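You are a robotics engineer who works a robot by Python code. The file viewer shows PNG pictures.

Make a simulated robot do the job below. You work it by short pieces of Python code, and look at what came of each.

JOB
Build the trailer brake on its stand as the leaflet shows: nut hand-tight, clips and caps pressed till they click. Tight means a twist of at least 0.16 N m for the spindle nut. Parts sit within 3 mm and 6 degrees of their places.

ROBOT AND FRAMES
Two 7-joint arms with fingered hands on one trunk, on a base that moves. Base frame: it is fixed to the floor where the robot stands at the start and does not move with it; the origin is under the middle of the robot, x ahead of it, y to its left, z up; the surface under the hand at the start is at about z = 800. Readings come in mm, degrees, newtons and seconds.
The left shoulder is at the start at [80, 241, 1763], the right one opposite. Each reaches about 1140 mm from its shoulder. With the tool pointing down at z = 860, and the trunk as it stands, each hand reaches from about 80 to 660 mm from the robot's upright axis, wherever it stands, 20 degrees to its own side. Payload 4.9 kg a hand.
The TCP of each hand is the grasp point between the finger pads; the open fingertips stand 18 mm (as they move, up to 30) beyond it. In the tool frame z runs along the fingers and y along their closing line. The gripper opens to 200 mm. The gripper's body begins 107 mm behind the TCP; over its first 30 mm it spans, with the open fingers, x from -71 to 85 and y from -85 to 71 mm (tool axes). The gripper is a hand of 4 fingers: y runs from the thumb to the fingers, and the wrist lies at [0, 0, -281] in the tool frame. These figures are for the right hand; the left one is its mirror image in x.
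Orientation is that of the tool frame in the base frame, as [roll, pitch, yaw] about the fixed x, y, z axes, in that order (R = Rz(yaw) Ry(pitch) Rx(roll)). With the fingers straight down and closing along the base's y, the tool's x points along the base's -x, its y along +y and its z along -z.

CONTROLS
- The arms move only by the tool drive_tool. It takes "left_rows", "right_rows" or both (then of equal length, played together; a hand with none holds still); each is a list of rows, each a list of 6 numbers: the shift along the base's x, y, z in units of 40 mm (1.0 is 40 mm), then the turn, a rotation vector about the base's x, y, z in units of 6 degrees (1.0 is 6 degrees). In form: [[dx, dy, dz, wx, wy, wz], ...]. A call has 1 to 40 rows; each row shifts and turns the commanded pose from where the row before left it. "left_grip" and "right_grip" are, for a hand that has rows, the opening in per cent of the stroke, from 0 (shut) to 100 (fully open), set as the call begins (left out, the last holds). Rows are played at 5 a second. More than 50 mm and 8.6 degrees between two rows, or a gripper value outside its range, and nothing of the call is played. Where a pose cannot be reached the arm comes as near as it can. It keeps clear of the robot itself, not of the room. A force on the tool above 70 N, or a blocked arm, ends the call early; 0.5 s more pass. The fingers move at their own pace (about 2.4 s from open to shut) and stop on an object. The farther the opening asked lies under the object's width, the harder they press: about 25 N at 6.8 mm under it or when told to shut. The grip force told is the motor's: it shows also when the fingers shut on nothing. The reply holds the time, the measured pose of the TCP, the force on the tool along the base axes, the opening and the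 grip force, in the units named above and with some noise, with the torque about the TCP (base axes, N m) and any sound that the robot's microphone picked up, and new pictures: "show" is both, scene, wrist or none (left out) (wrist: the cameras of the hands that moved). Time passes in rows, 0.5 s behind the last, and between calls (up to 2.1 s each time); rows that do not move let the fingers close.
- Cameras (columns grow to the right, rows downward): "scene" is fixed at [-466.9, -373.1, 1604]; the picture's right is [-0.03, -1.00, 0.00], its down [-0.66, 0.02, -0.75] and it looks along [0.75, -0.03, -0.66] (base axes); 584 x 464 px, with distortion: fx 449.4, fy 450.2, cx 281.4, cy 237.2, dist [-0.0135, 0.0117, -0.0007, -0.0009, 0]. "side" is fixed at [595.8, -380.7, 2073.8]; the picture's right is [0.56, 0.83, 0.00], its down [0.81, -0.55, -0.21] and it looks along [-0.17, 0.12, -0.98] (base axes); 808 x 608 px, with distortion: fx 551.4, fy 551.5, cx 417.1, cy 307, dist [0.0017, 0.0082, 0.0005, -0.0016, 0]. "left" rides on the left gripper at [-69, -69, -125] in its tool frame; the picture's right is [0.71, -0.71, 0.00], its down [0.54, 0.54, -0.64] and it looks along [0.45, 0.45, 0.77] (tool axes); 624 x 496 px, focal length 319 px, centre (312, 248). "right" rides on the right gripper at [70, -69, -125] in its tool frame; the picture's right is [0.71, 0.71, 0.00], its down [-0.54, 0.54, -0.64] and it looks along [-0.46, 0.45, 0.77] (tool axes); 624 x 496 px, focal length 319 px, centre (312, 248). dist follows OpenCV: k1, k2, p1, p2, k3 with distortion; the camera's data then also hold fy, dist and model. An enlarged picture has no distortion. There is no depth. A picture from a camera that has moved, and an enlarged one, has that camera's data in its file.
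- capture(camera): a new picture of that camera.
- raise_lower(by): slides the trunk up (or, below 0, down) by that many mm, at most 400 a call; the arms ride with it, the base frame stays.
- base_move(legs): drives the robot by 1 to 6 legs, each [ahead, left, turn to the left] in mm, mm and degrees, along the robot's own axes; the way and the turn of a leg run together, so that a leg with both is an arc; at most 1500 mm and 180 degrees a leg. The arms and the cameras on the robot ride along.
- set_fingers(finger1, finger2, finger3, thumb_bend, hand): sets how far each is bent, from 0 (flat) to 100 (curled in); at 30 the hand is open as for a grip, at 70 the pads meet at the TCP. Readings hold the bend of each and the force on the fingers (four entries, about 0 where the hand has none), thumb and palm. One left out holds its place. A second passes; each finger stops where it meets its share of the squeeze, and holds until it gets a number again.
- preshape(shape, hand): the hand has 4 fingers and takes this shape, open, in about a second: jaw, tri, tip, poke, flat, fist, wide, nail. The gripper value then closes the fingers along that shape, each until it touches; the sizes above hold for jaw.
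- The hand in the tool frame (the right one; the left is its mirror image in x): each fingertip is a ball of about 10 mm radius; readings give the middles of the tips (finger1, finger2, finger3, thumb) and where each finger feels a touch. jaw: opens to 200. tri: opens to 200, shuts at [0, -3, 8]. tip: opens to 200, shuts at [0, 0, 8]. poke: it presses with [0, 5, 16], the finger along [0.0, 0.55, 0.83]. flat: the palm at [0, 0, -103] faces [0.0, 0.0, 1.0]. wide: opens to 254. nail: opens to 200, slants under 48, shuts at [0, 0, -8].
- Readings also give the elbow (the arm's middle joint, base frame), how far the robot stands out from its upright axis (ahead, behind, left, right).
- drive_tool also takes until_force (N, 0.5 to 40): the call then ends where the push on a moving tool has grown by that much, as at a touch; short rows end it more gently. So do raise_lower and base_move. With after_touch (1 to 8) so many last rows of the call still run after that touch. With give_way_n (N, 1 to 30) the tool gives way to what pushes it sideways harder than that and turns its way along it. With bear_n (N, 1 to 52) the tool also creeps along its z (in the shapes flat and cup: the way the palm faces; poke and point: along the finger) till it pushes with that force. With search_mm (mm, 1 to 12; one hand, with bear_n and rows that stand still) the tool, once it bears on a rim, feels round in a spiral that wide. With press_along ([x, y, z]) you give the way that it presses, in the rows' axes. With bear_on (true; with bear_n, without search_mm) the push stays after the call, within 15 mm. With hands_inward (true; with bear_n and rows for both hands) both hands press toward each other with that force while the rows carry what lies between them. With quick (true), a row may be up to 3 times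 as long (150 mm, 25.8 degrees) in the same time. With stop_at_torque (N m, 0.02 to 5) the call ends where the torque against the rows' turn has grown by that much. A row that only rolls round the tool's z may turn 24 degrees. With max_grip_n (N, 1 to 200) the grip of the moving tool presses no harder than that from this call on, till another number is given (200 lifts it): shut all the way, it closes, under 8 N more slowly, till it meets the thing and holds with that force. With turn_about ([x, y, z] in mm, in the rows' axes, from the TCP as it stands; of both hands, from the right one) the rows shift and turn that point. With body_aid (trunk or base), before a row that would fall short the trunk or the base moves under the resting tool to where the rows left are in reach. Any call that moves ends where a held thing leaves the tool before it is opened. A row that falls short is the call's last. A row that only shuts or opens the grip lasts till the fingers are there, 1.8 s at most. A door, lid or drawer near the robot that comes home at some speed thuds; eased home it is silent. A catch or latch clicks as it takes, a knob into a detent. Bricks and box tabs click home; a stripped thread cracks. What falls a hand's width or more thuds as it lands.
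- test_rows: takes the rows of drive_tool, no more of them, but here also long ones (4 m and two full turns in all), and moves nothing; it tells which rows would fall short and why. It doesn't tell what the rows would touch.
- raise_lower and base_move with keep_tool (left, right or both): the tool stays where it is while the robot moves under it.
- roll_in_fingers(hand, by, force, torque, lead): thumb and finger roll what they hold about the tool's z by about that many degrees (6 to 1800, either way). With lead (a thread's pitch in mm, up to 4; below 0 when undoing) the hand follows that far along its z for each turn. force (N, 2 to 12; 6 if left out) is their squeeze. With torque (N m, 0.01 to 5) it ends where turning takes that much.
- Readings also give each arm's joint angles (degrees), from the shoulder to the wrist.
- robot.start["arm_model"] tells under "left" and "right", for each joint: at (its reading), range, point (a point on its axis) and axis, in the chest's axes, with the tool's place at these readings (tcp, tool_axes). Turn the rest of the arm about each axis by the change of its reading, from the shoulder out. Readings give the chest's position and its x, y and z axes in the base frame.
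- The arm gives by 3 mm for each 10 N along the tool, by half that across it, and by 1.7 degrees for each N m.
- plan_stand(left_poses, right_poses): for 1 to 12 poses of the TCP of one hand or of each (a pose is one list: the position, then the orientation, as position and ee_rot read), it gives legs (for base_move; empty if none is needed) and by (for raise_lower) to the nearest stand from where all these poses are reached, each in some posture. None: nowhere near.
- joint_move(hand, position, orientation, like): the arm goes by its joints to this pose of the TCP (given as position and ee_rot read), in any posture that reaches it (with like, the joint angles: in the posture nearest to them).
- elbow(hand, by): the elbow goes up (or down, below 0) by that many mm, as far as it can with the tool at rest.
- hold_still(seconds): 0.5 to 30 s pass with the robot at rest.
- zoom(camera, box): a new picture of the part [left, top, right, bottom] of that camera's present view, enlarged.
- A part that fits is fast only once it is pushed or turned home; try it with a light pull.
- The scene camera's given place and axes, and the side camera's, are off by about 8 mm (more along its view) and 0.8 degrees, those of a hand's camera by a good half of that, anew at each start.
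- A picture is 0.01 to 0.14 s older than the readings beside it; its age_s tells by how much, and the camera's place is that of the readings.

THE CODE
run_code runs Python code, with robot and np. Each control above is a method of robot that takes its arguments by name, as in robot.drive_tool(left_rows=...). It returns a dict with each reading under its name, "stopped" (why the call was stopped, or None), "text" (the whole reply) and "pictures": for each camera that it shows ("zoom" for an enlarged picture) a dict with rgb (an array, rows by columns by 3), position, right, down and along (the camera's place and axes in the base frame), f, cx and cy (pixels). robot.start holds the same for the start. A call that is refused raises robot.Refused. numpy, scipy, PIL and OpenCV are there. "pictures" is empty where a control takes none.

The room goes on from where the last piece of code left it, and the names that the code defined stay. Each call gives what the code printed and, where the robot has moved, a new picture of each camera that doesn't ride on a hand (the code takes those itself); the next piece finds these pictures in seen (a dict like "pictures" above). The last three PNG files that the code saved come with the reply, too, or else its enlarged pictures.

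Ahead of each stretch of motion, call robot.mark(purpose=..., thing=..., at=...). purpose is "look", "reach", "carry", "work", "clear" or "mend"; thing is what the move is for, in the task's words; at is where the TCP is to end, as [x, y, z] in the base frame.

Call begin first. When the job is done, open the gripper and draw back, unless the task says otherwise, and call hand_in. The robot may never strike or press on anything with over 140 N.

Request:
begin()

```text
The code runs in /workdir/runs/start0.
time: 0.0
left_position: [576.0, -115.7, 1233.2]
left_ee_rot: [-180.0, -0.1, 180.0]
left_ft_force: [-0.8, -0.4, 0.2]
left_ft_torque: [0.0, 0.02, 0.01]
left_grip_width: 199.9
left_gripper_force: 0.1
left_shape: jaw
left_bend: [30.0, 30.0, 30.0, 30.0]
left_finger forces: [0.0, 0.0, 0.0, 0.0, 0.0, 0.1]
left_fingertips: [[-109.9, 0.4, 8.1], [-0.1, 110.5, 8.0], [110.1, 0.0, 7.9], [0.3, -110.0, 7.8]]
left_joint angles: [-19.7, 25.2, -21.6, 91.9, 10.0, -115.2, 133.7]
left_elbow: [286.5, 150.9, 1372.6]
right_position: [428.8, -554.1, 1257.4]
right_ee_rot: [179.9, -0.1, 180.0]
right_ft_force: [0.2, -0.6, 0.3]
right_ft_torque: [-0.01, 0.0, 0.0]
right_grip_width: 199.6
right_gripper_force: 0.0
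right_shape: jaw
right_bend: [30.0, 30.0, 30.0, 30.0]
right_finger forces: [0.0, 0.0, 0.0, 0.1, 0.0, 0.0]
right_fingertips: [[109.2, -0.7, 8.1], [1.2, 109.1, 7.1], [-109.1, 0.7, 8.1], [-0.1, -109.0, 7.9]]
right_joint angles: [-73.8, -56.2, 80.2, 117.6, 55.6, -97.6, -77.9]
right_elbow: [18.2, -605.2, 1508.8]
trunk travel left (down, up): [-781.0, 59.0]
robot x, y, heading: [1.3, 2.6, 0.1]
stands out: [697.0, 300.0, 338.0, 692.0]
chest position: [1.3, -3.6, 1763.5]
chest axes: [[1.0, 0.0, -0.0014], [0.0, 1.0, 0.0014], [0.0014, -0.0014, 1.0]]
at 0 s; pictures: scene, side
```

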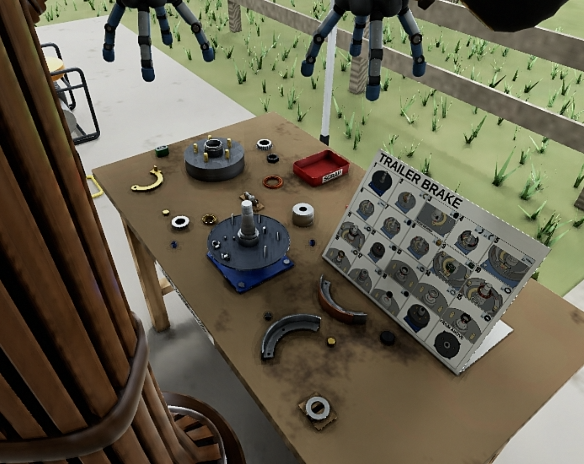

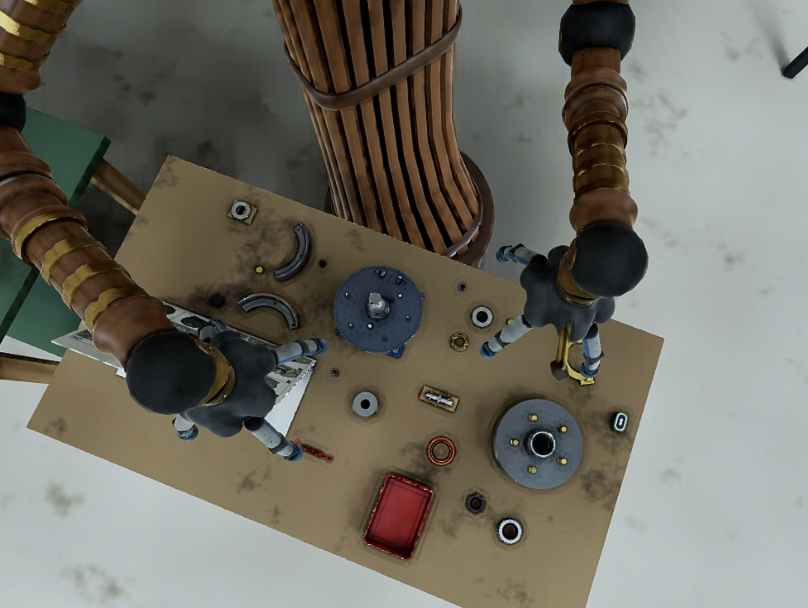

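```python
from PIL import Image
import cv2, os
print(robot.start.keys())
def sv(p,name,scale=1):
    im=Image.fromarray(p['rgb'])
    if scale!=1: im=im.resize((int(im.width*scale),int(im.height*scale)),Image.LANCZOS)
    im.save(name)
z=robot.zoom(camera='scene',box=[315,140,555,380])
print(z['text'])
p=z['pictures']['zoom']; print({k:v for k,v in p.items() if k!='rgb'},p['rgb'].shape)
sv(p,'leaf.png',1.5)
```

```text
dict_keys(['stopped', 'text', 'time', 'left_position', 'left_ee_rot', 'left_ft_force', 'left_ft_torque', 'left_grip_width', 'left_gripper_force', 'left_shape', 'left_bend', 'left_finger forces', 'left_fingertips', 'left_joint angles', 'left_elbow', 'right_position', 'right_ee_rot', 'right_ft_force', 'right_ft_torque', 'right_grip_width', 'right_gripper_force', 'right_shape', 'right_bend', 'right_finger forces', 'right_fingertips', 'right_joint angles', 'right_elbow', 'trunk travel left (down, up)', 'robot x, y, heading', 'stands out', 'chest position', 'chest axes', 'pictures', 'arm_model'])
1.92 times; it has an f, cx and cy of its own
{'position': array([-466.9, -373.1, 1604. ]), 'right': array([-0.0349, -0.9994,  0.    ]), 'down': array([-0.658 ,  0.023 , -0.7527]), 'along': array([ 0.7522, -0.0263, -0.6584]), 'f': 862.2, 'cx': -4.4, 'cy': 186.7, 'age_s': 0.08} (462, 584, 3)
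at 0 s; pictures: leaf.png
```

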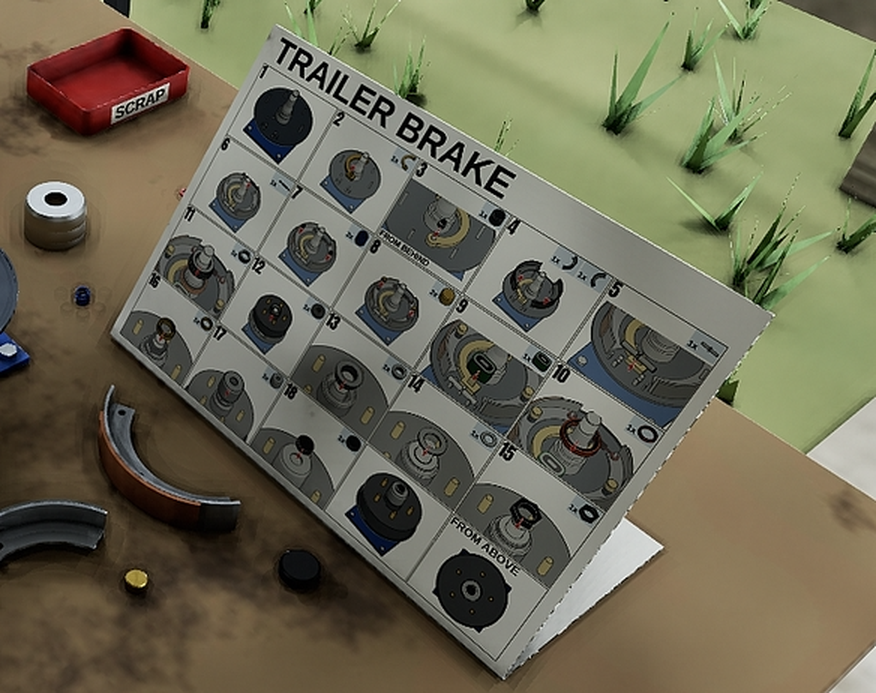

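```python
def ray(p,u,v):
    d=p['along']+p['right']*(u-p['cx'])/p['f']+p['down']*(v-p['cy'])/p['f']
    return d
def proj(p,X):
    X=np.asarray(X,float)-p['position']
    z=X@p['along']
    return np.stack([p['cx']+p['f']*(X@p['right'])/z,p['cy']+p['f']*(X@p['down'])/z],-1)
def onz(p,u,v,z):
    d=ray(p,u,v); return p['position']+d*(z-p['position'][2])/d[2]
print({k:v for k,v in robot.start['pictures']['scene'].items() if k!='rgb'})
tiles=[]
for x0 in range(315,555,70):
    for y0 in range(140,380,60):
        z=robot.zoom(camera='scene',box=[x0,y0,min(x0+97,584),y0+77]); tiles.append(z['pictures']['zoom'])
print(z['text'], tiles[0]['rgb'].shape,tiles[0]['f'])
pl=p
cs=np.array([[277,25],[774,315],[503,679],[110,336]])/1.5
dirs=[ray(pl,*c) for c in cs]
W,H=2400,1700
def nrm(pp,d): return [d@pp['right']/(d@pp['along']),d@pp['down']/(d@pp['along'])]
out=np.zeros((H,W,3)); wt=np.zeros((H,W))
for t in tiles:
    src=np.array([[t['cx']+t['f']*nrm(t,d)[0],t['cy']+t['f']*nrm(t,d)[1]] for d in dirs],np.float32)
    M=cv2.getPerspectiveTransform(src,np.array([[0,0],[W,0],[W,H],[0,H]],np.float32))
    h,w=t['rgb'].shape[:2]
    m=np.minimum.outer(np.minimum(np.arange(h),np.arange(h)[::-1]),np.minimum(np.arange(w),np.arange(w)[::-1])).astype(np.float32)
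    m=np.clip(m-3,0,None)**2
    im=cv2.warpPerspective(t['rgb'].astype(np.float32),M,(W,H),flags=cv2.INTER_CUBIC); mm=cv2.warpPerspective(m,M,(W,H))
    out+=im*mm[...,None]; wt+=mm
leaf=np.clip(out/np.maximum(wt,1e-6)[...,None],0,255)
leaf=(255*(leaf/255*1.25).clip(0,1)**0.8).astype(np.uint8)
Image.fromarray(leaf).resize((1600,1133),Image.LANCZOS).save('leaf_all.png')
```

```text
{'position': array([-466.9, -373.1, 1604. ]), 'right': array([-0.0349, -0.9994,  0.    ]), 'down': array([-0.658 ,  0.023 , -0.7527]), 'along': array([ 0.7522, -0.0263, -0.6584]), 'f': 449.4, 'cx': 281.4, 'cy': 237.2, 'fy': 450.2, 'dist': array([-0.0135,  0.0117, -0.0007, -0.0009,  0.    ]), 'model': 'radial', 'age_s': 0.08}
5.96 times; it has an f, cx and cy of its own (462, 584, 3) 2696.2
at 0 s; pictures: leaf_all.png
```

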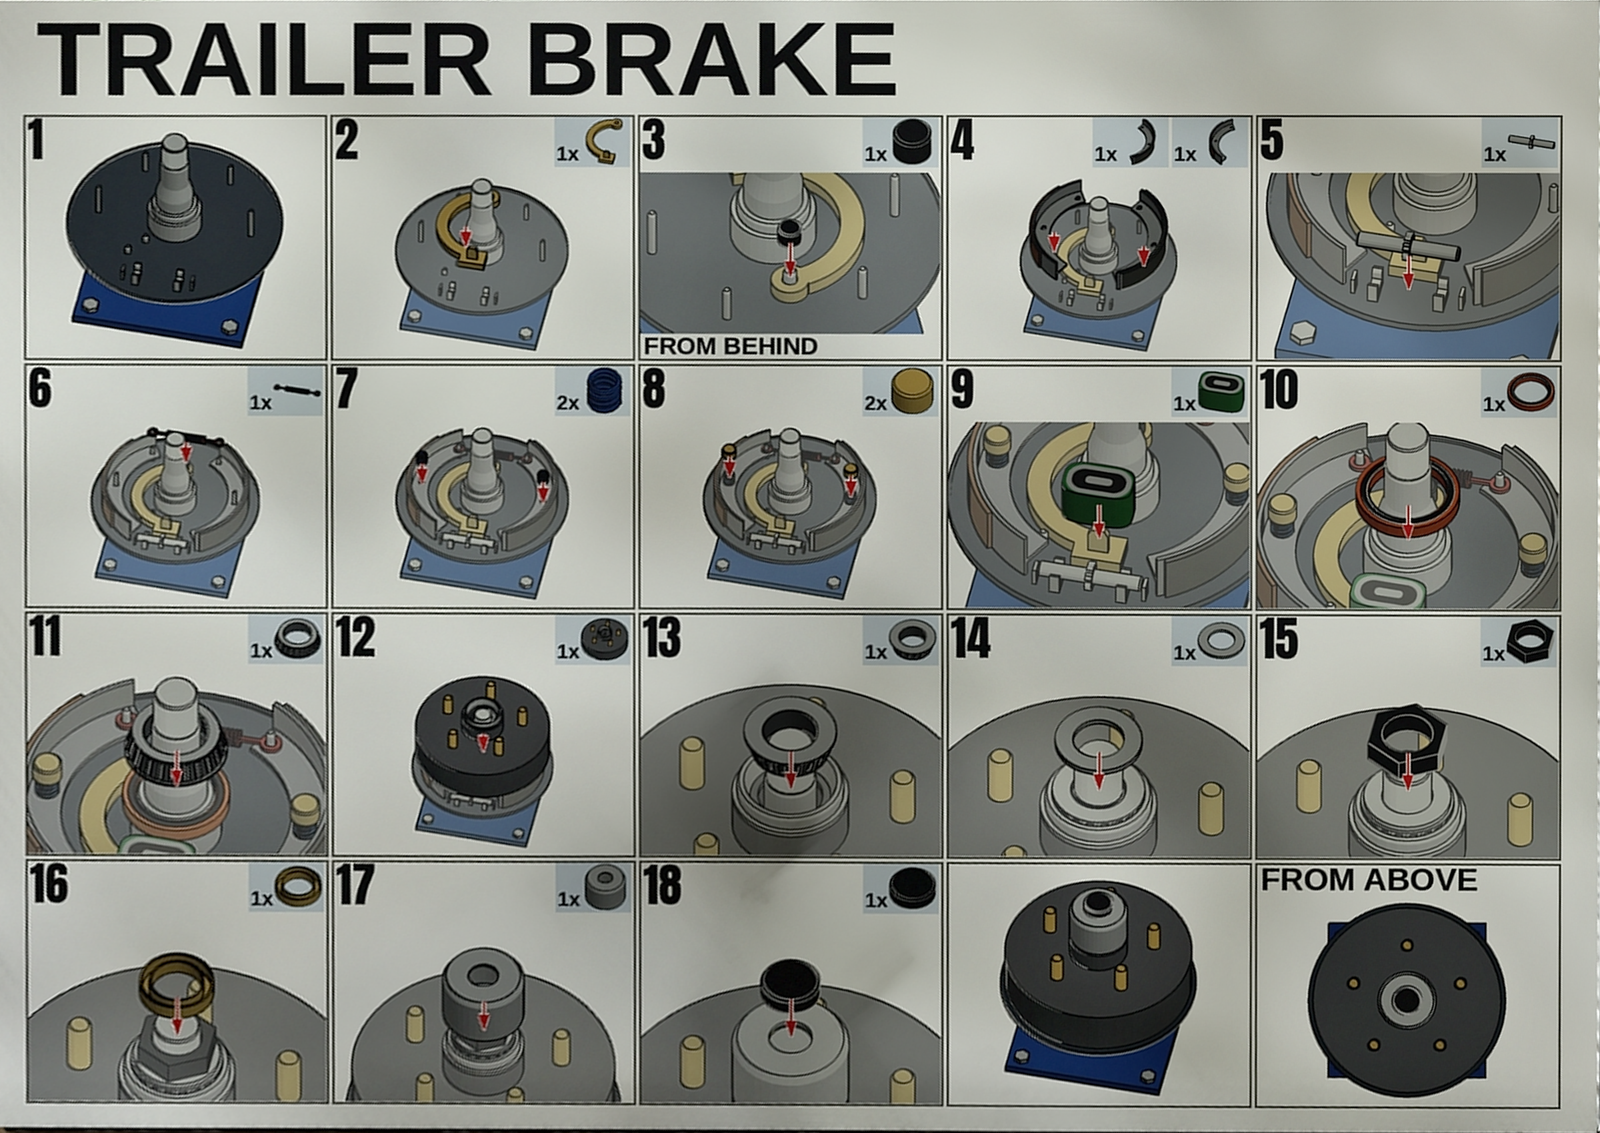

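```python
L=Image.fromarray(leaf)
L.crop((20,160,1420,920)).save('l1.png')
L.crop((1400,160,2380,920)).resize((1470,1140),Image.LANCZOS).save('l2.png')
L.crop((20,900,2380,1680)).resize((1900,628),Image.LANCZOS).save('l3.png')
```

```text
at 0 s; pictures: l1.png, l2.png, l3.png
```

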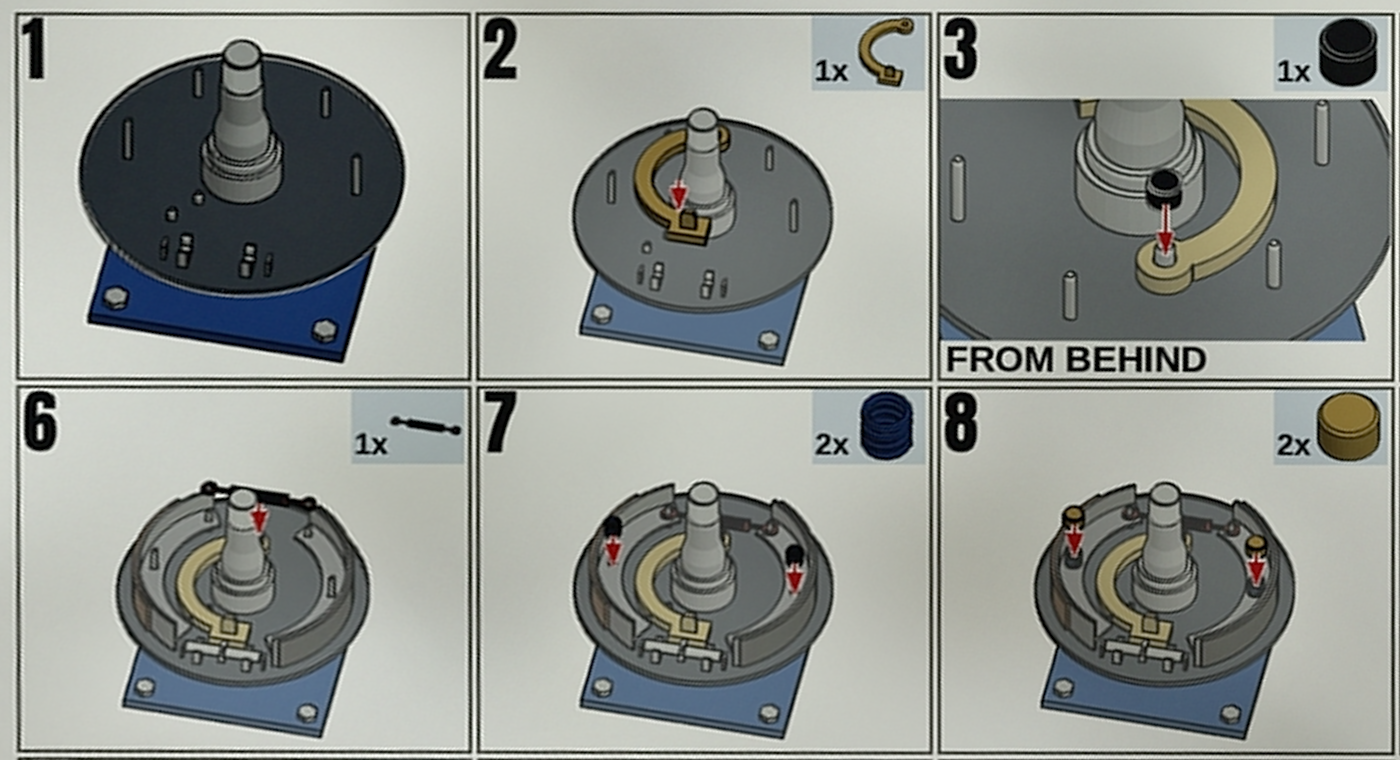

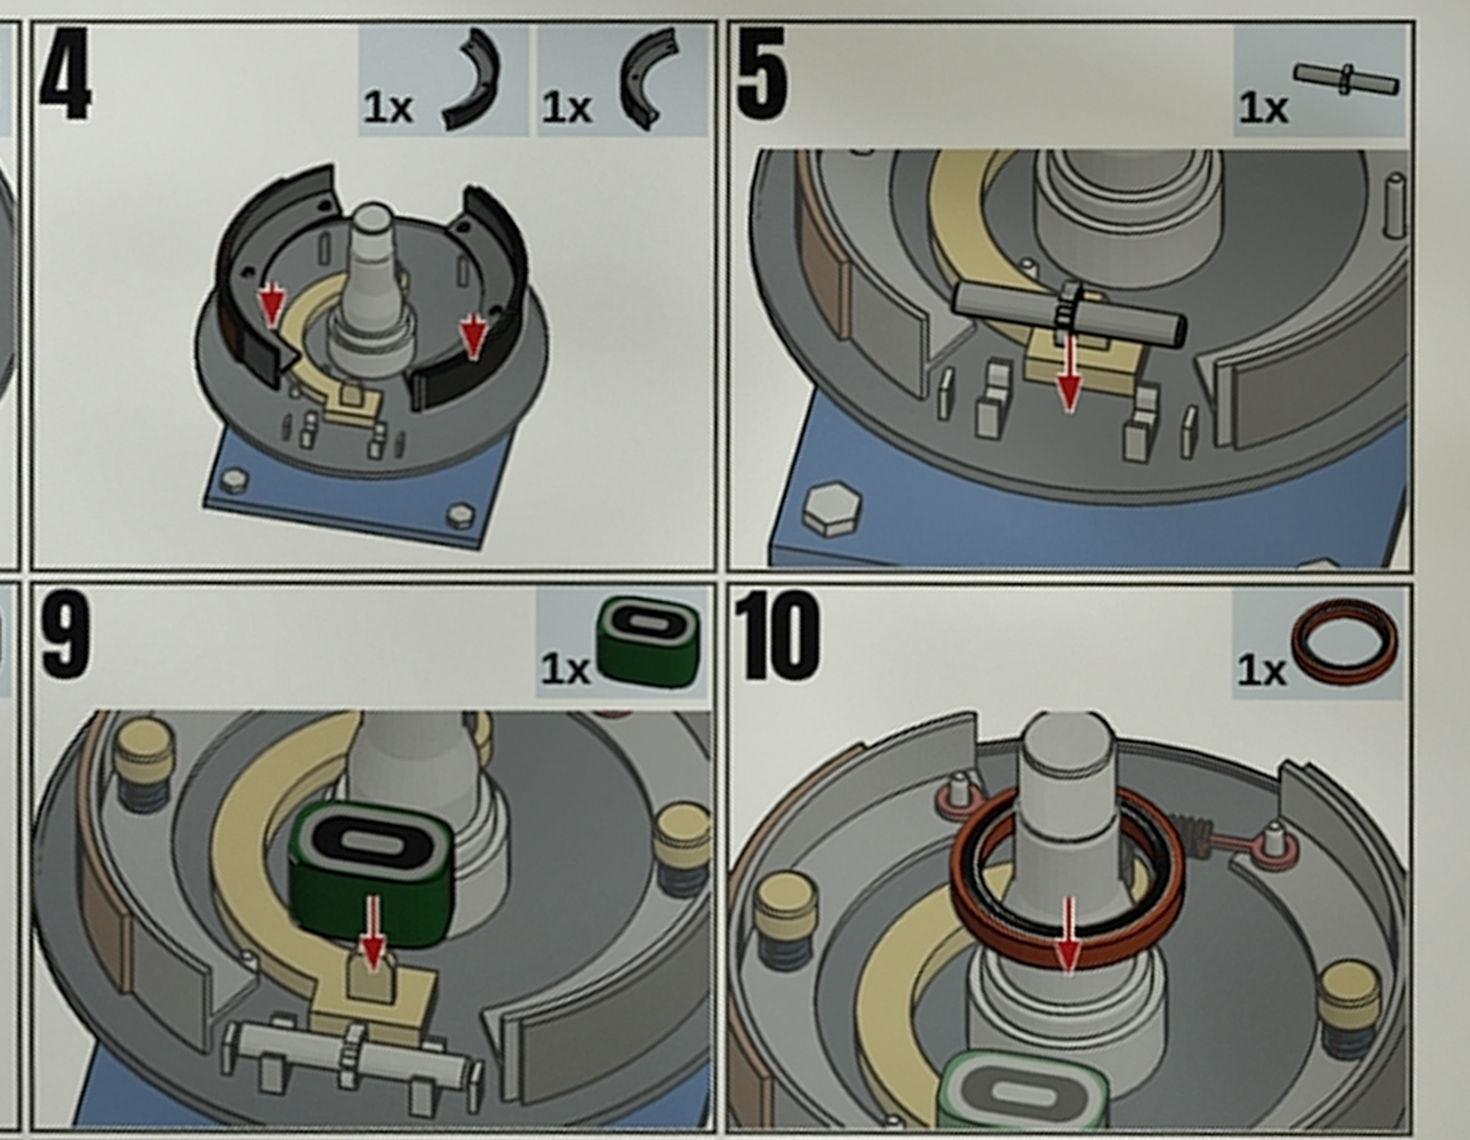

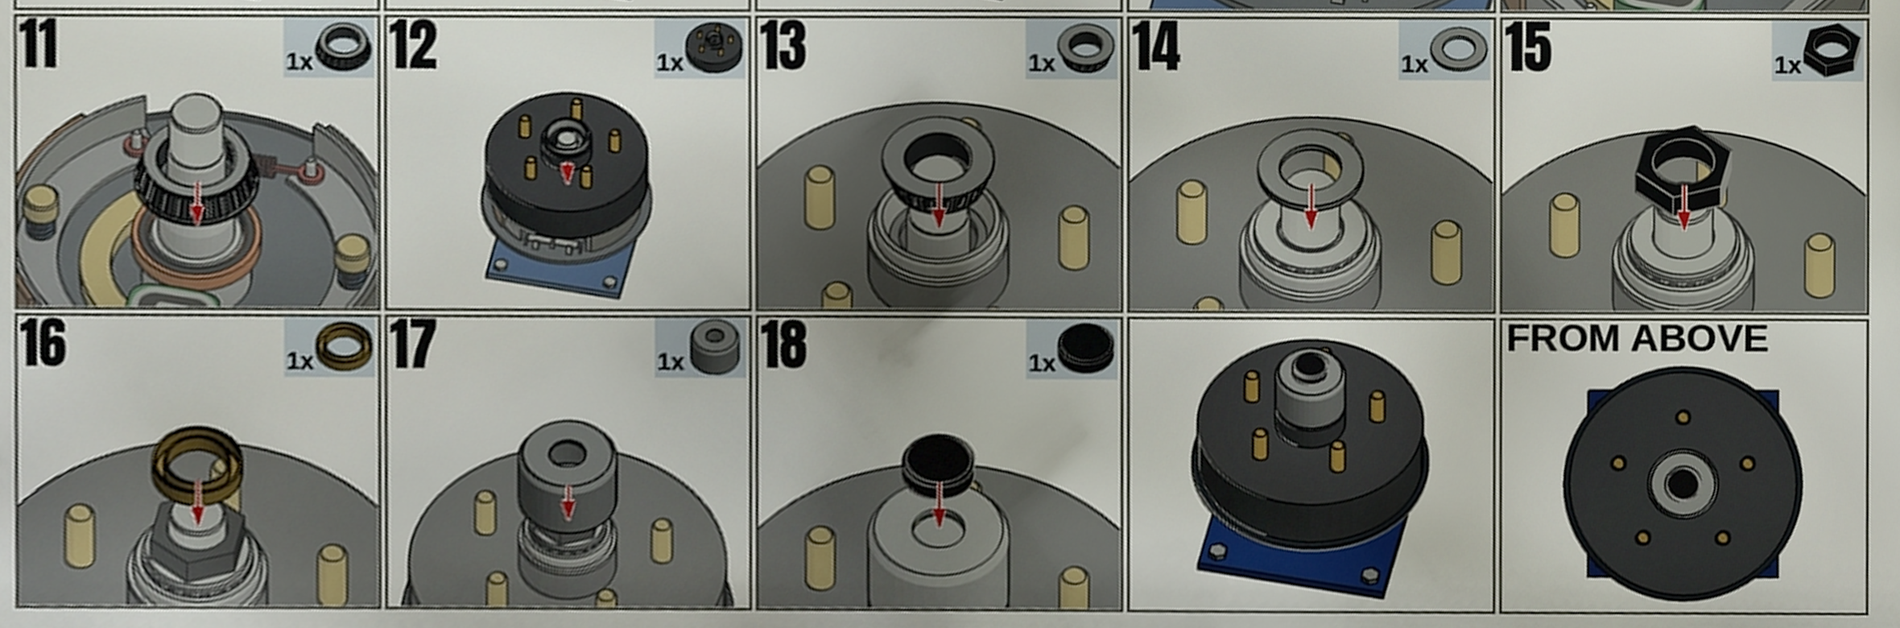

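```python
def mosaic(cam,box,scale=4,step=None):
    W0,H0={'scene':(584,464),'side':(808,608),'left':(624,496),'right':(624,496)}[cam]
    tw,th=W0/6.0,H0/6.0
    base=robot.capture(camera=cam)['pictures'][cam]
    f=base['f']*scale; cx=(base['cx']-box[0])*scale; cy=(base['cy']-box[1])*scale
    W=int((box[2]-box[0])*scale);H=int((box[3]-box[1])*scale)
    out=np.zeros((H,W,3),np.float32); wt=np.zeros((H,W),np.float32)
    nx=max(1,int(np.ceil((box[2]-box[0]-10)/(tw-10)))); ny=max(1,int(np.ceil((box[3]-box[1]-10)/(th-10))))
    for x0 in np.linspace(box[0],max(box[0],box[2]-tw),nx):
        for y0 in np.linspace(box[1],max(box[1],box[3]-th),ny):
            t=robot.zoom(camera=cam,box=[int(x0),int(y0),int(min(x0+tw+1,W0)),int(min(y0+th+1,H0))])['pictures']['zoom']
            s=f/t['f']
            M=np.array([[s,0,cx-s*t['cx']],[0,s,cy-s*t['cy']]],np.float32)
            h,w=t['rgb'].shape[:2]
            m=np.minimum.outer(np.minimum(np.arange(h),np.arange(h)[::-1]),np.minimum(np.arange(w),np.arange(w)[::-1])).astype(np.float32)
            m=np.clip(m-1,0,None)**2
            out+=cv2.warpAffine(t['rgb'].astype(np.float32),M,(W,H),flags=cv2.INTER_CUBIC)*(mm:=cv2.warpAffine(m,M,(W,H)))[...,None]; wt+=mm
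    q={k:t[k] for k in ['position','right','down','along']}
    q.update(f=f,cx=cx,cy=cy,rgb=np.clip(out/np.maximum(wt,1e-6)[...,None],0,255).astype(np.uint8))
    return q
SD0=mosaic('side',[190,180,660,580],6)
SC0=mosaic('scene',[110,125,420,440],6)
print(SD0['rgb'].shape,SC0['rgb'].shape)
Image.fromarray(SD0['rgb']).crop((0,0,1500,1300)).save('a.png')
Image.fromarray(SD0['rgb']).crop((1300,500,2820,1700)).save('b.png')
Image.fromarray(SD0['rgb']).crop((500,1200,2500,2400)).save('c.png')
```

```text
(2400, 2820, 3) (1890, 1860, 3)
at 0 s; pictures: a.png, b.png, c.png
```

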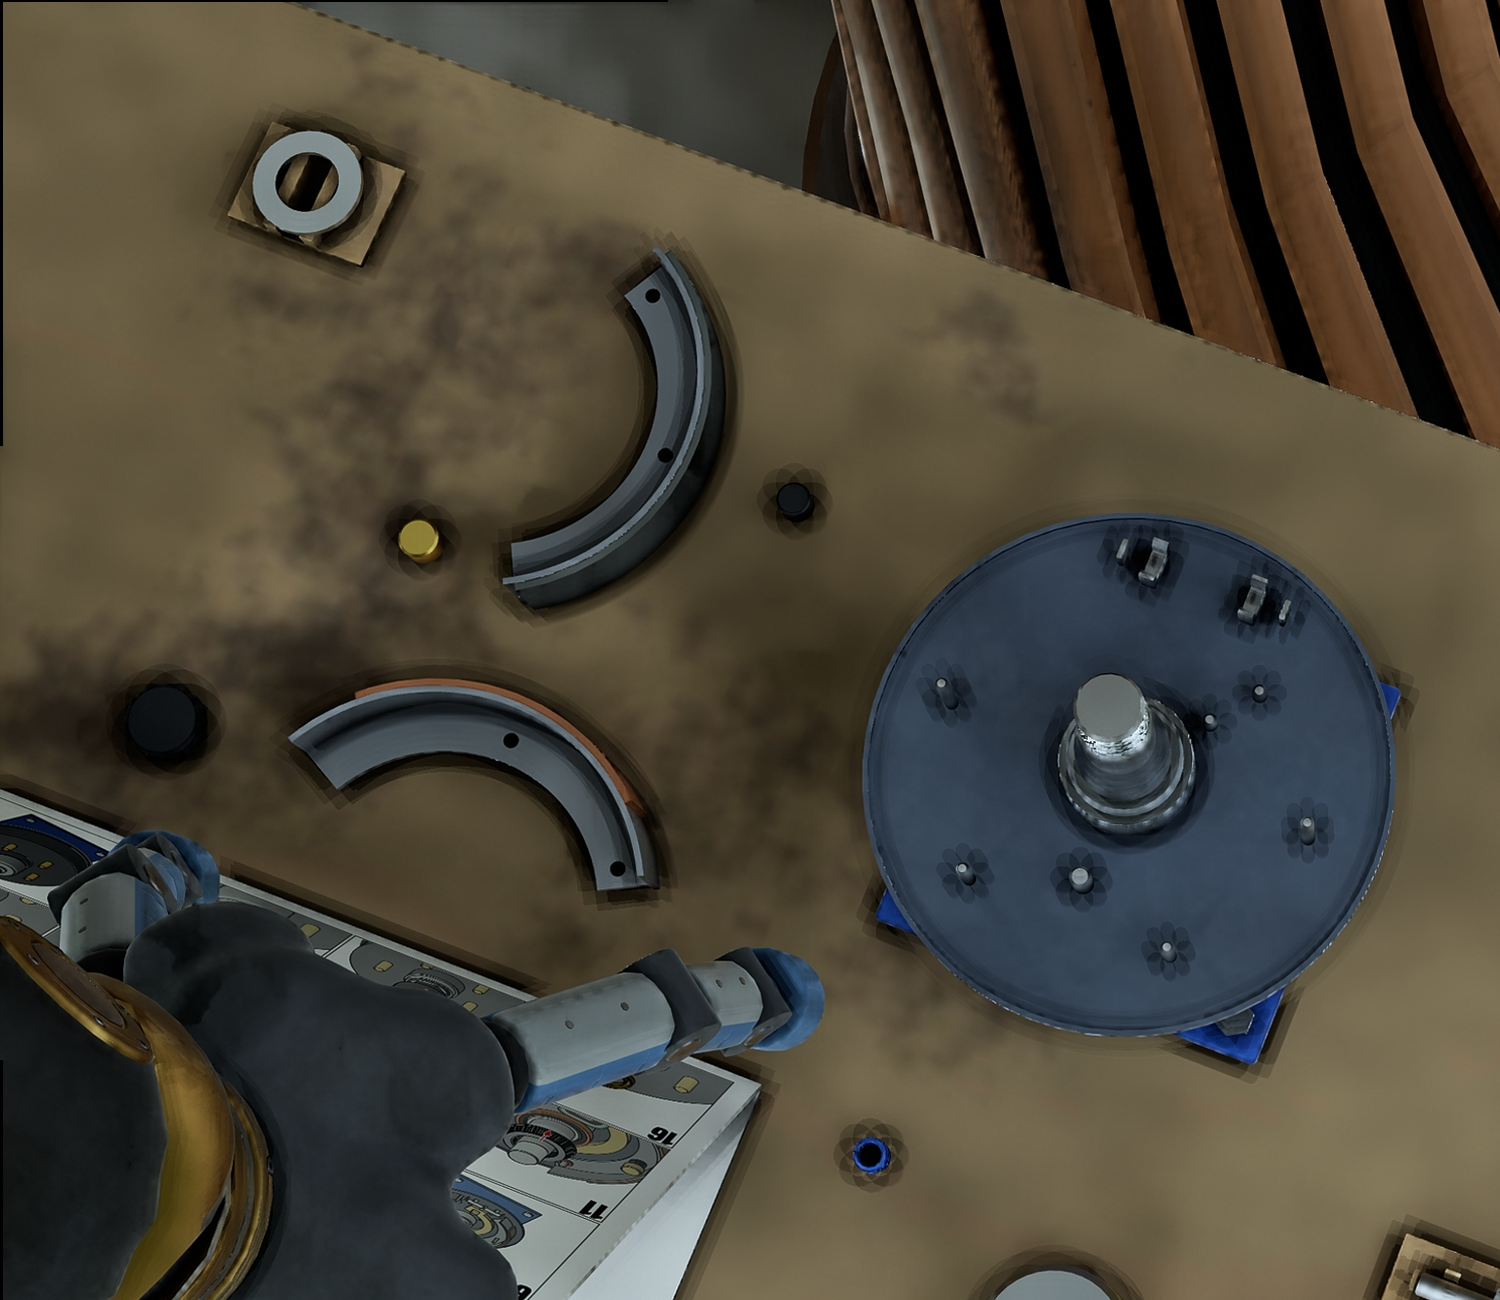

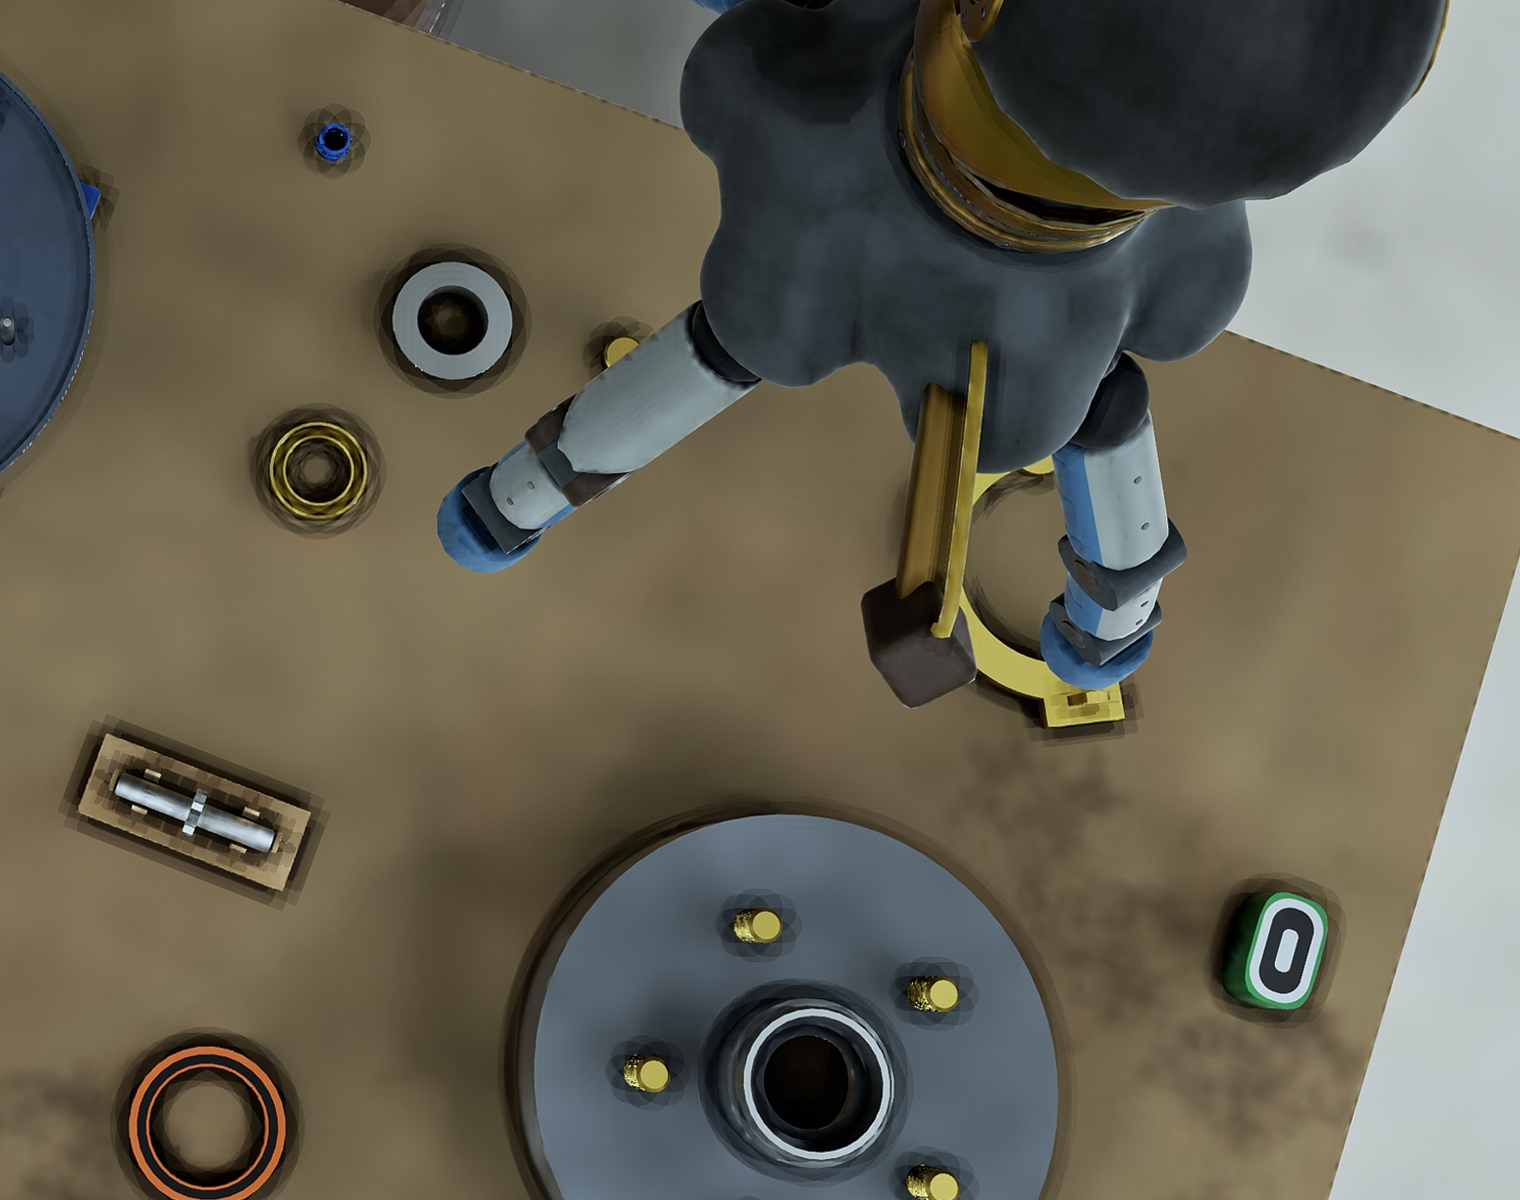

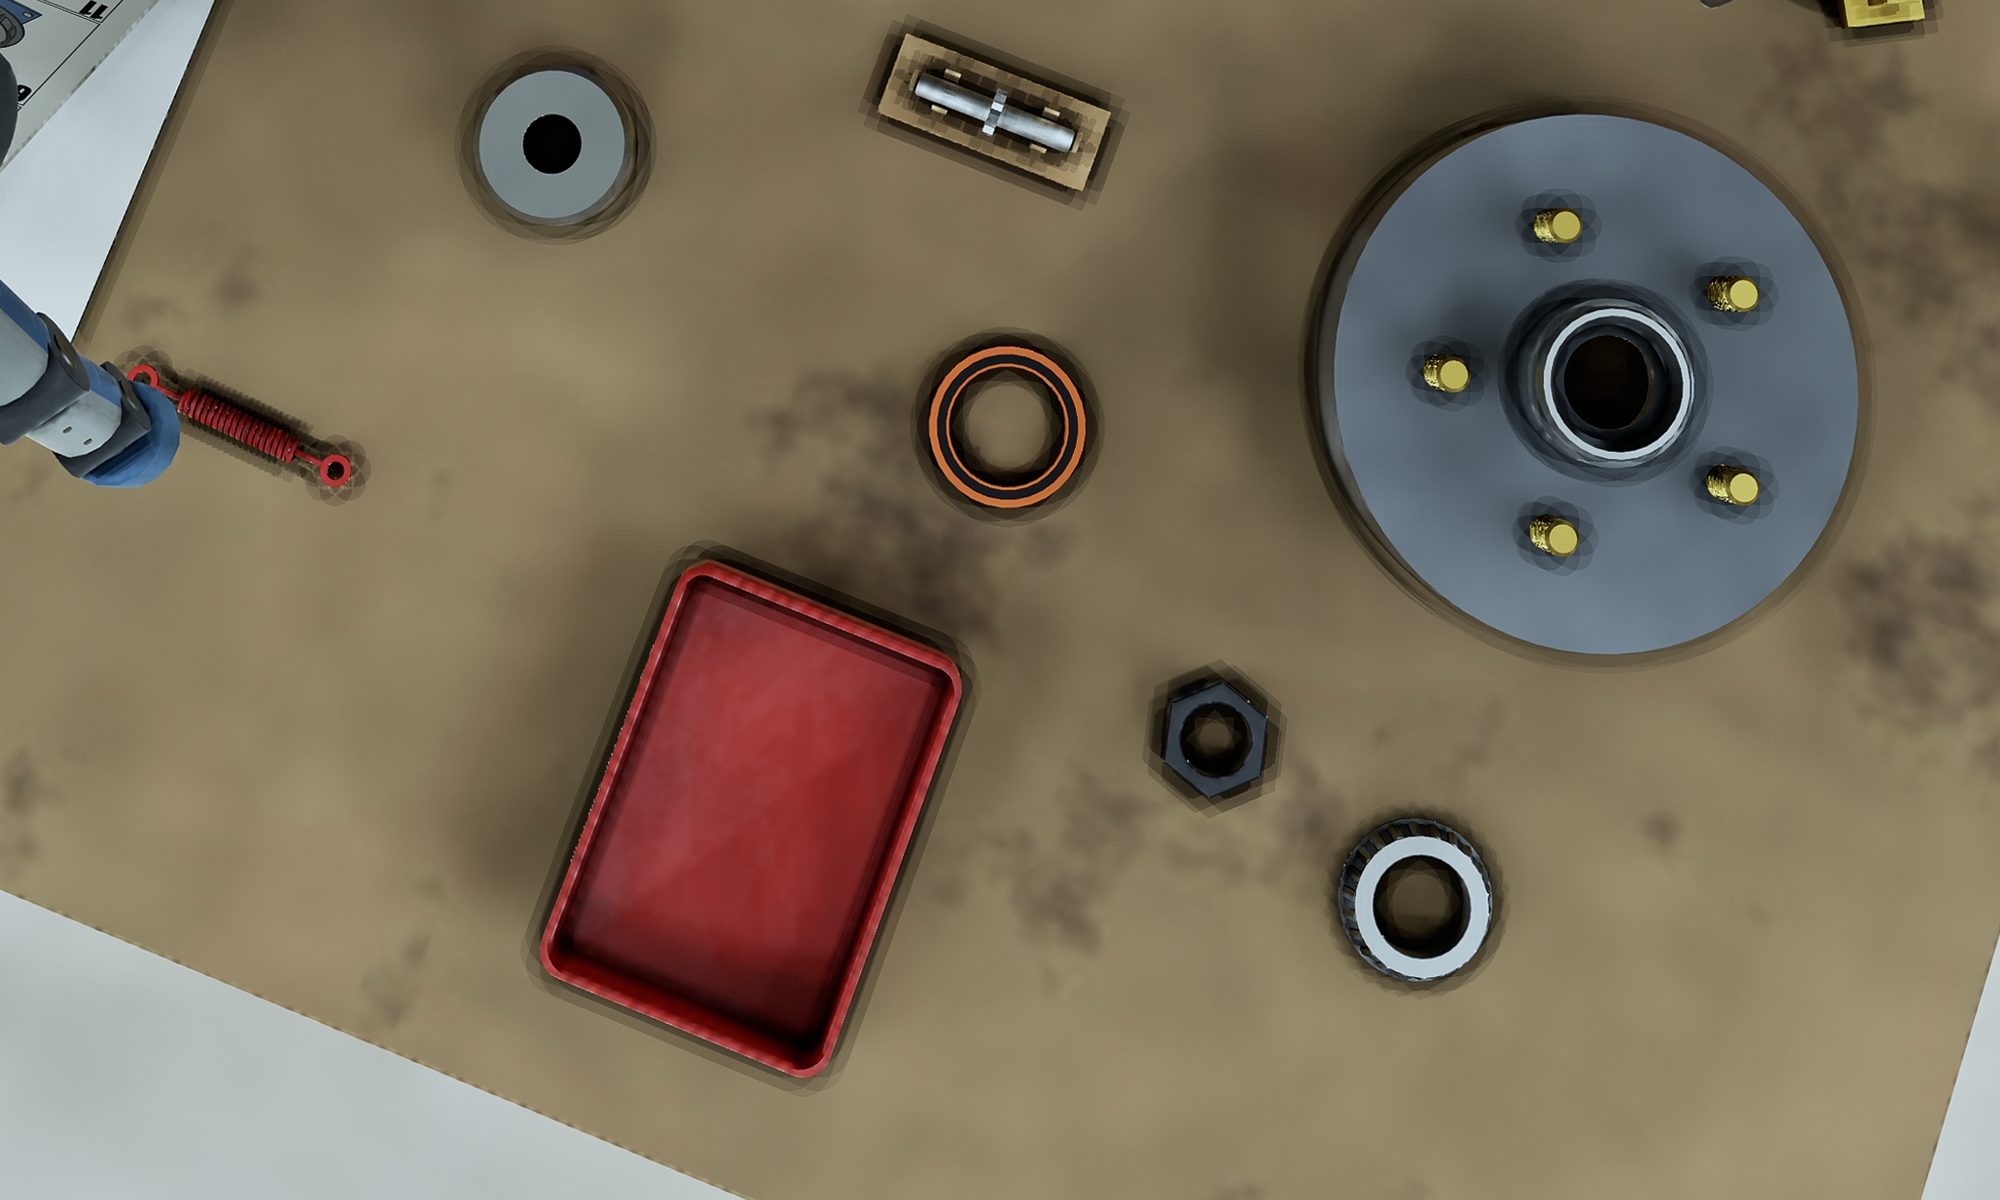

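```python
Image.fromarray(SC0['rgb']).crop((0,0,1500,1050)).save('a.png')
Image.fromarray(SC0['rgb']).crop((500,800,1860,1890)).save('b.png')
L0=robot.capture(camera='left')['pictures']['left']; R0=robot.capture(camera='right')['pictures']['right']
Image.fromarray(np.hstack([L0['rgb'],R0['rgb']])).save('c.png')
print({k:v for k,v in L0.items() if k!='rgb'}); print({k:v for k,v in R0.items() if k!='rgb'})
print(robot.start['arm_model'])
```

```text
{'position': array([ 646.7, -185.6, 1357.8]), 'right': array([-0.7069, -0.7073, -0.0013]), 'down': array([-0.542 ,  0.5405,  0.6435]), 'along': array([-0.4545,  0.4555, -0.7655]), 'f': 319.2, 'cx': 312.0, 'cy': 248.0, 'age_s': 0.094}
{'position': array([ 360.4, -623.1, 1384.4]), 'right': array([-0.7069,  0.7073,  0.0021]), 'down': array([0.5423, 0.54  , 0.6437]), 'along': array([ 0.4542,  0.4562, -0.7653]), 'f': 319.2, 'cx': 312.0, 'cy': 248.0, 'age_s': 0.091}
{'left': {'at': [-19.68, 25.24, -21.6, 91.92, 9.99, -115.22, 133.69], 'range': [[-107.0, 107.0], [-66.0, 124.0], [-147.0, 147.0], [2.0, 147.0], [-164.0, 164.0], [-115.0, 115.0], [-172.0, 172.0]], 'point': [[77.4, 243.5, 109.1], [77.6, 243.3, -1.3], [131.6, 223.9, -122.5], [285.3, 152.5, -388.9], [389.2, 63.2, -369.2], [572.6, -112.0, -249.0], [572.7, -112.1, -319.0]], 'axis': [[-0.0014, 0.0014, 1.0], [-0.3368, -0.9416, 0.0008], [-0.4027, 0.1448, 0.9038], [-0.6265, -0.7635, -0.1568], [-0.6535, 0.6241, -0.4283], [-0.6907, -0.7231, 0.0], [-0.0017, 0.0017, 1.0]], 'slides': [False, False, False, False, False, False, False], 'tcp': [573.1, -112.5, -529.7], 'tool_axes': [[-1.0, 0.0, -0.0017], [0.0, 1.0, -0.0017], [0.0017, -0.0017, -1.0]]}, 'right': {'at': [-73.82, -56.15, 80.15, 117.62, 55.62, -97.59, -77.91], 'range': [[-107.0, 107.0], [-66.0, 124.0], [-147.0, 147.0], [2.0, 147.0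], [-164.0, 164.0], [-115.0, 115.0], [-172.0, 172.0]], 'point': [[77.4, -238.4, 109.7], [77.6, -238.5, -0.6], [46.6, -345.6, -75.2], [14.7, -603.2, -255.2], [152.9, -608.5, -260.6], [424.9, -550.2, -223.2], [425.1, -550.3, -293.2]], 'axis': [[0.0014, -0.0014, -1.0], [0.9604, -0.2786, 0.0017], [-0.2306, -0.7984, -0.5562], [0.0102, -0.5736, 0.8191], [0.969, 0.2077, 0.1334], [0.2093, -0.9778, 0.002], [0.0017, -0.0017, -1.0]], 'slides': [False, False, False, False, False, False, False], 'tcp': [425.4, -550.7, -503.9], 'tool_axes': [[-1.0, 0.0002, -0.0017], [0.0002, 1.0, -0.0017], [0.0017, -0.0017, -1.0]]}}
at 0 s; pictures: a.png, b.png, c.png
```

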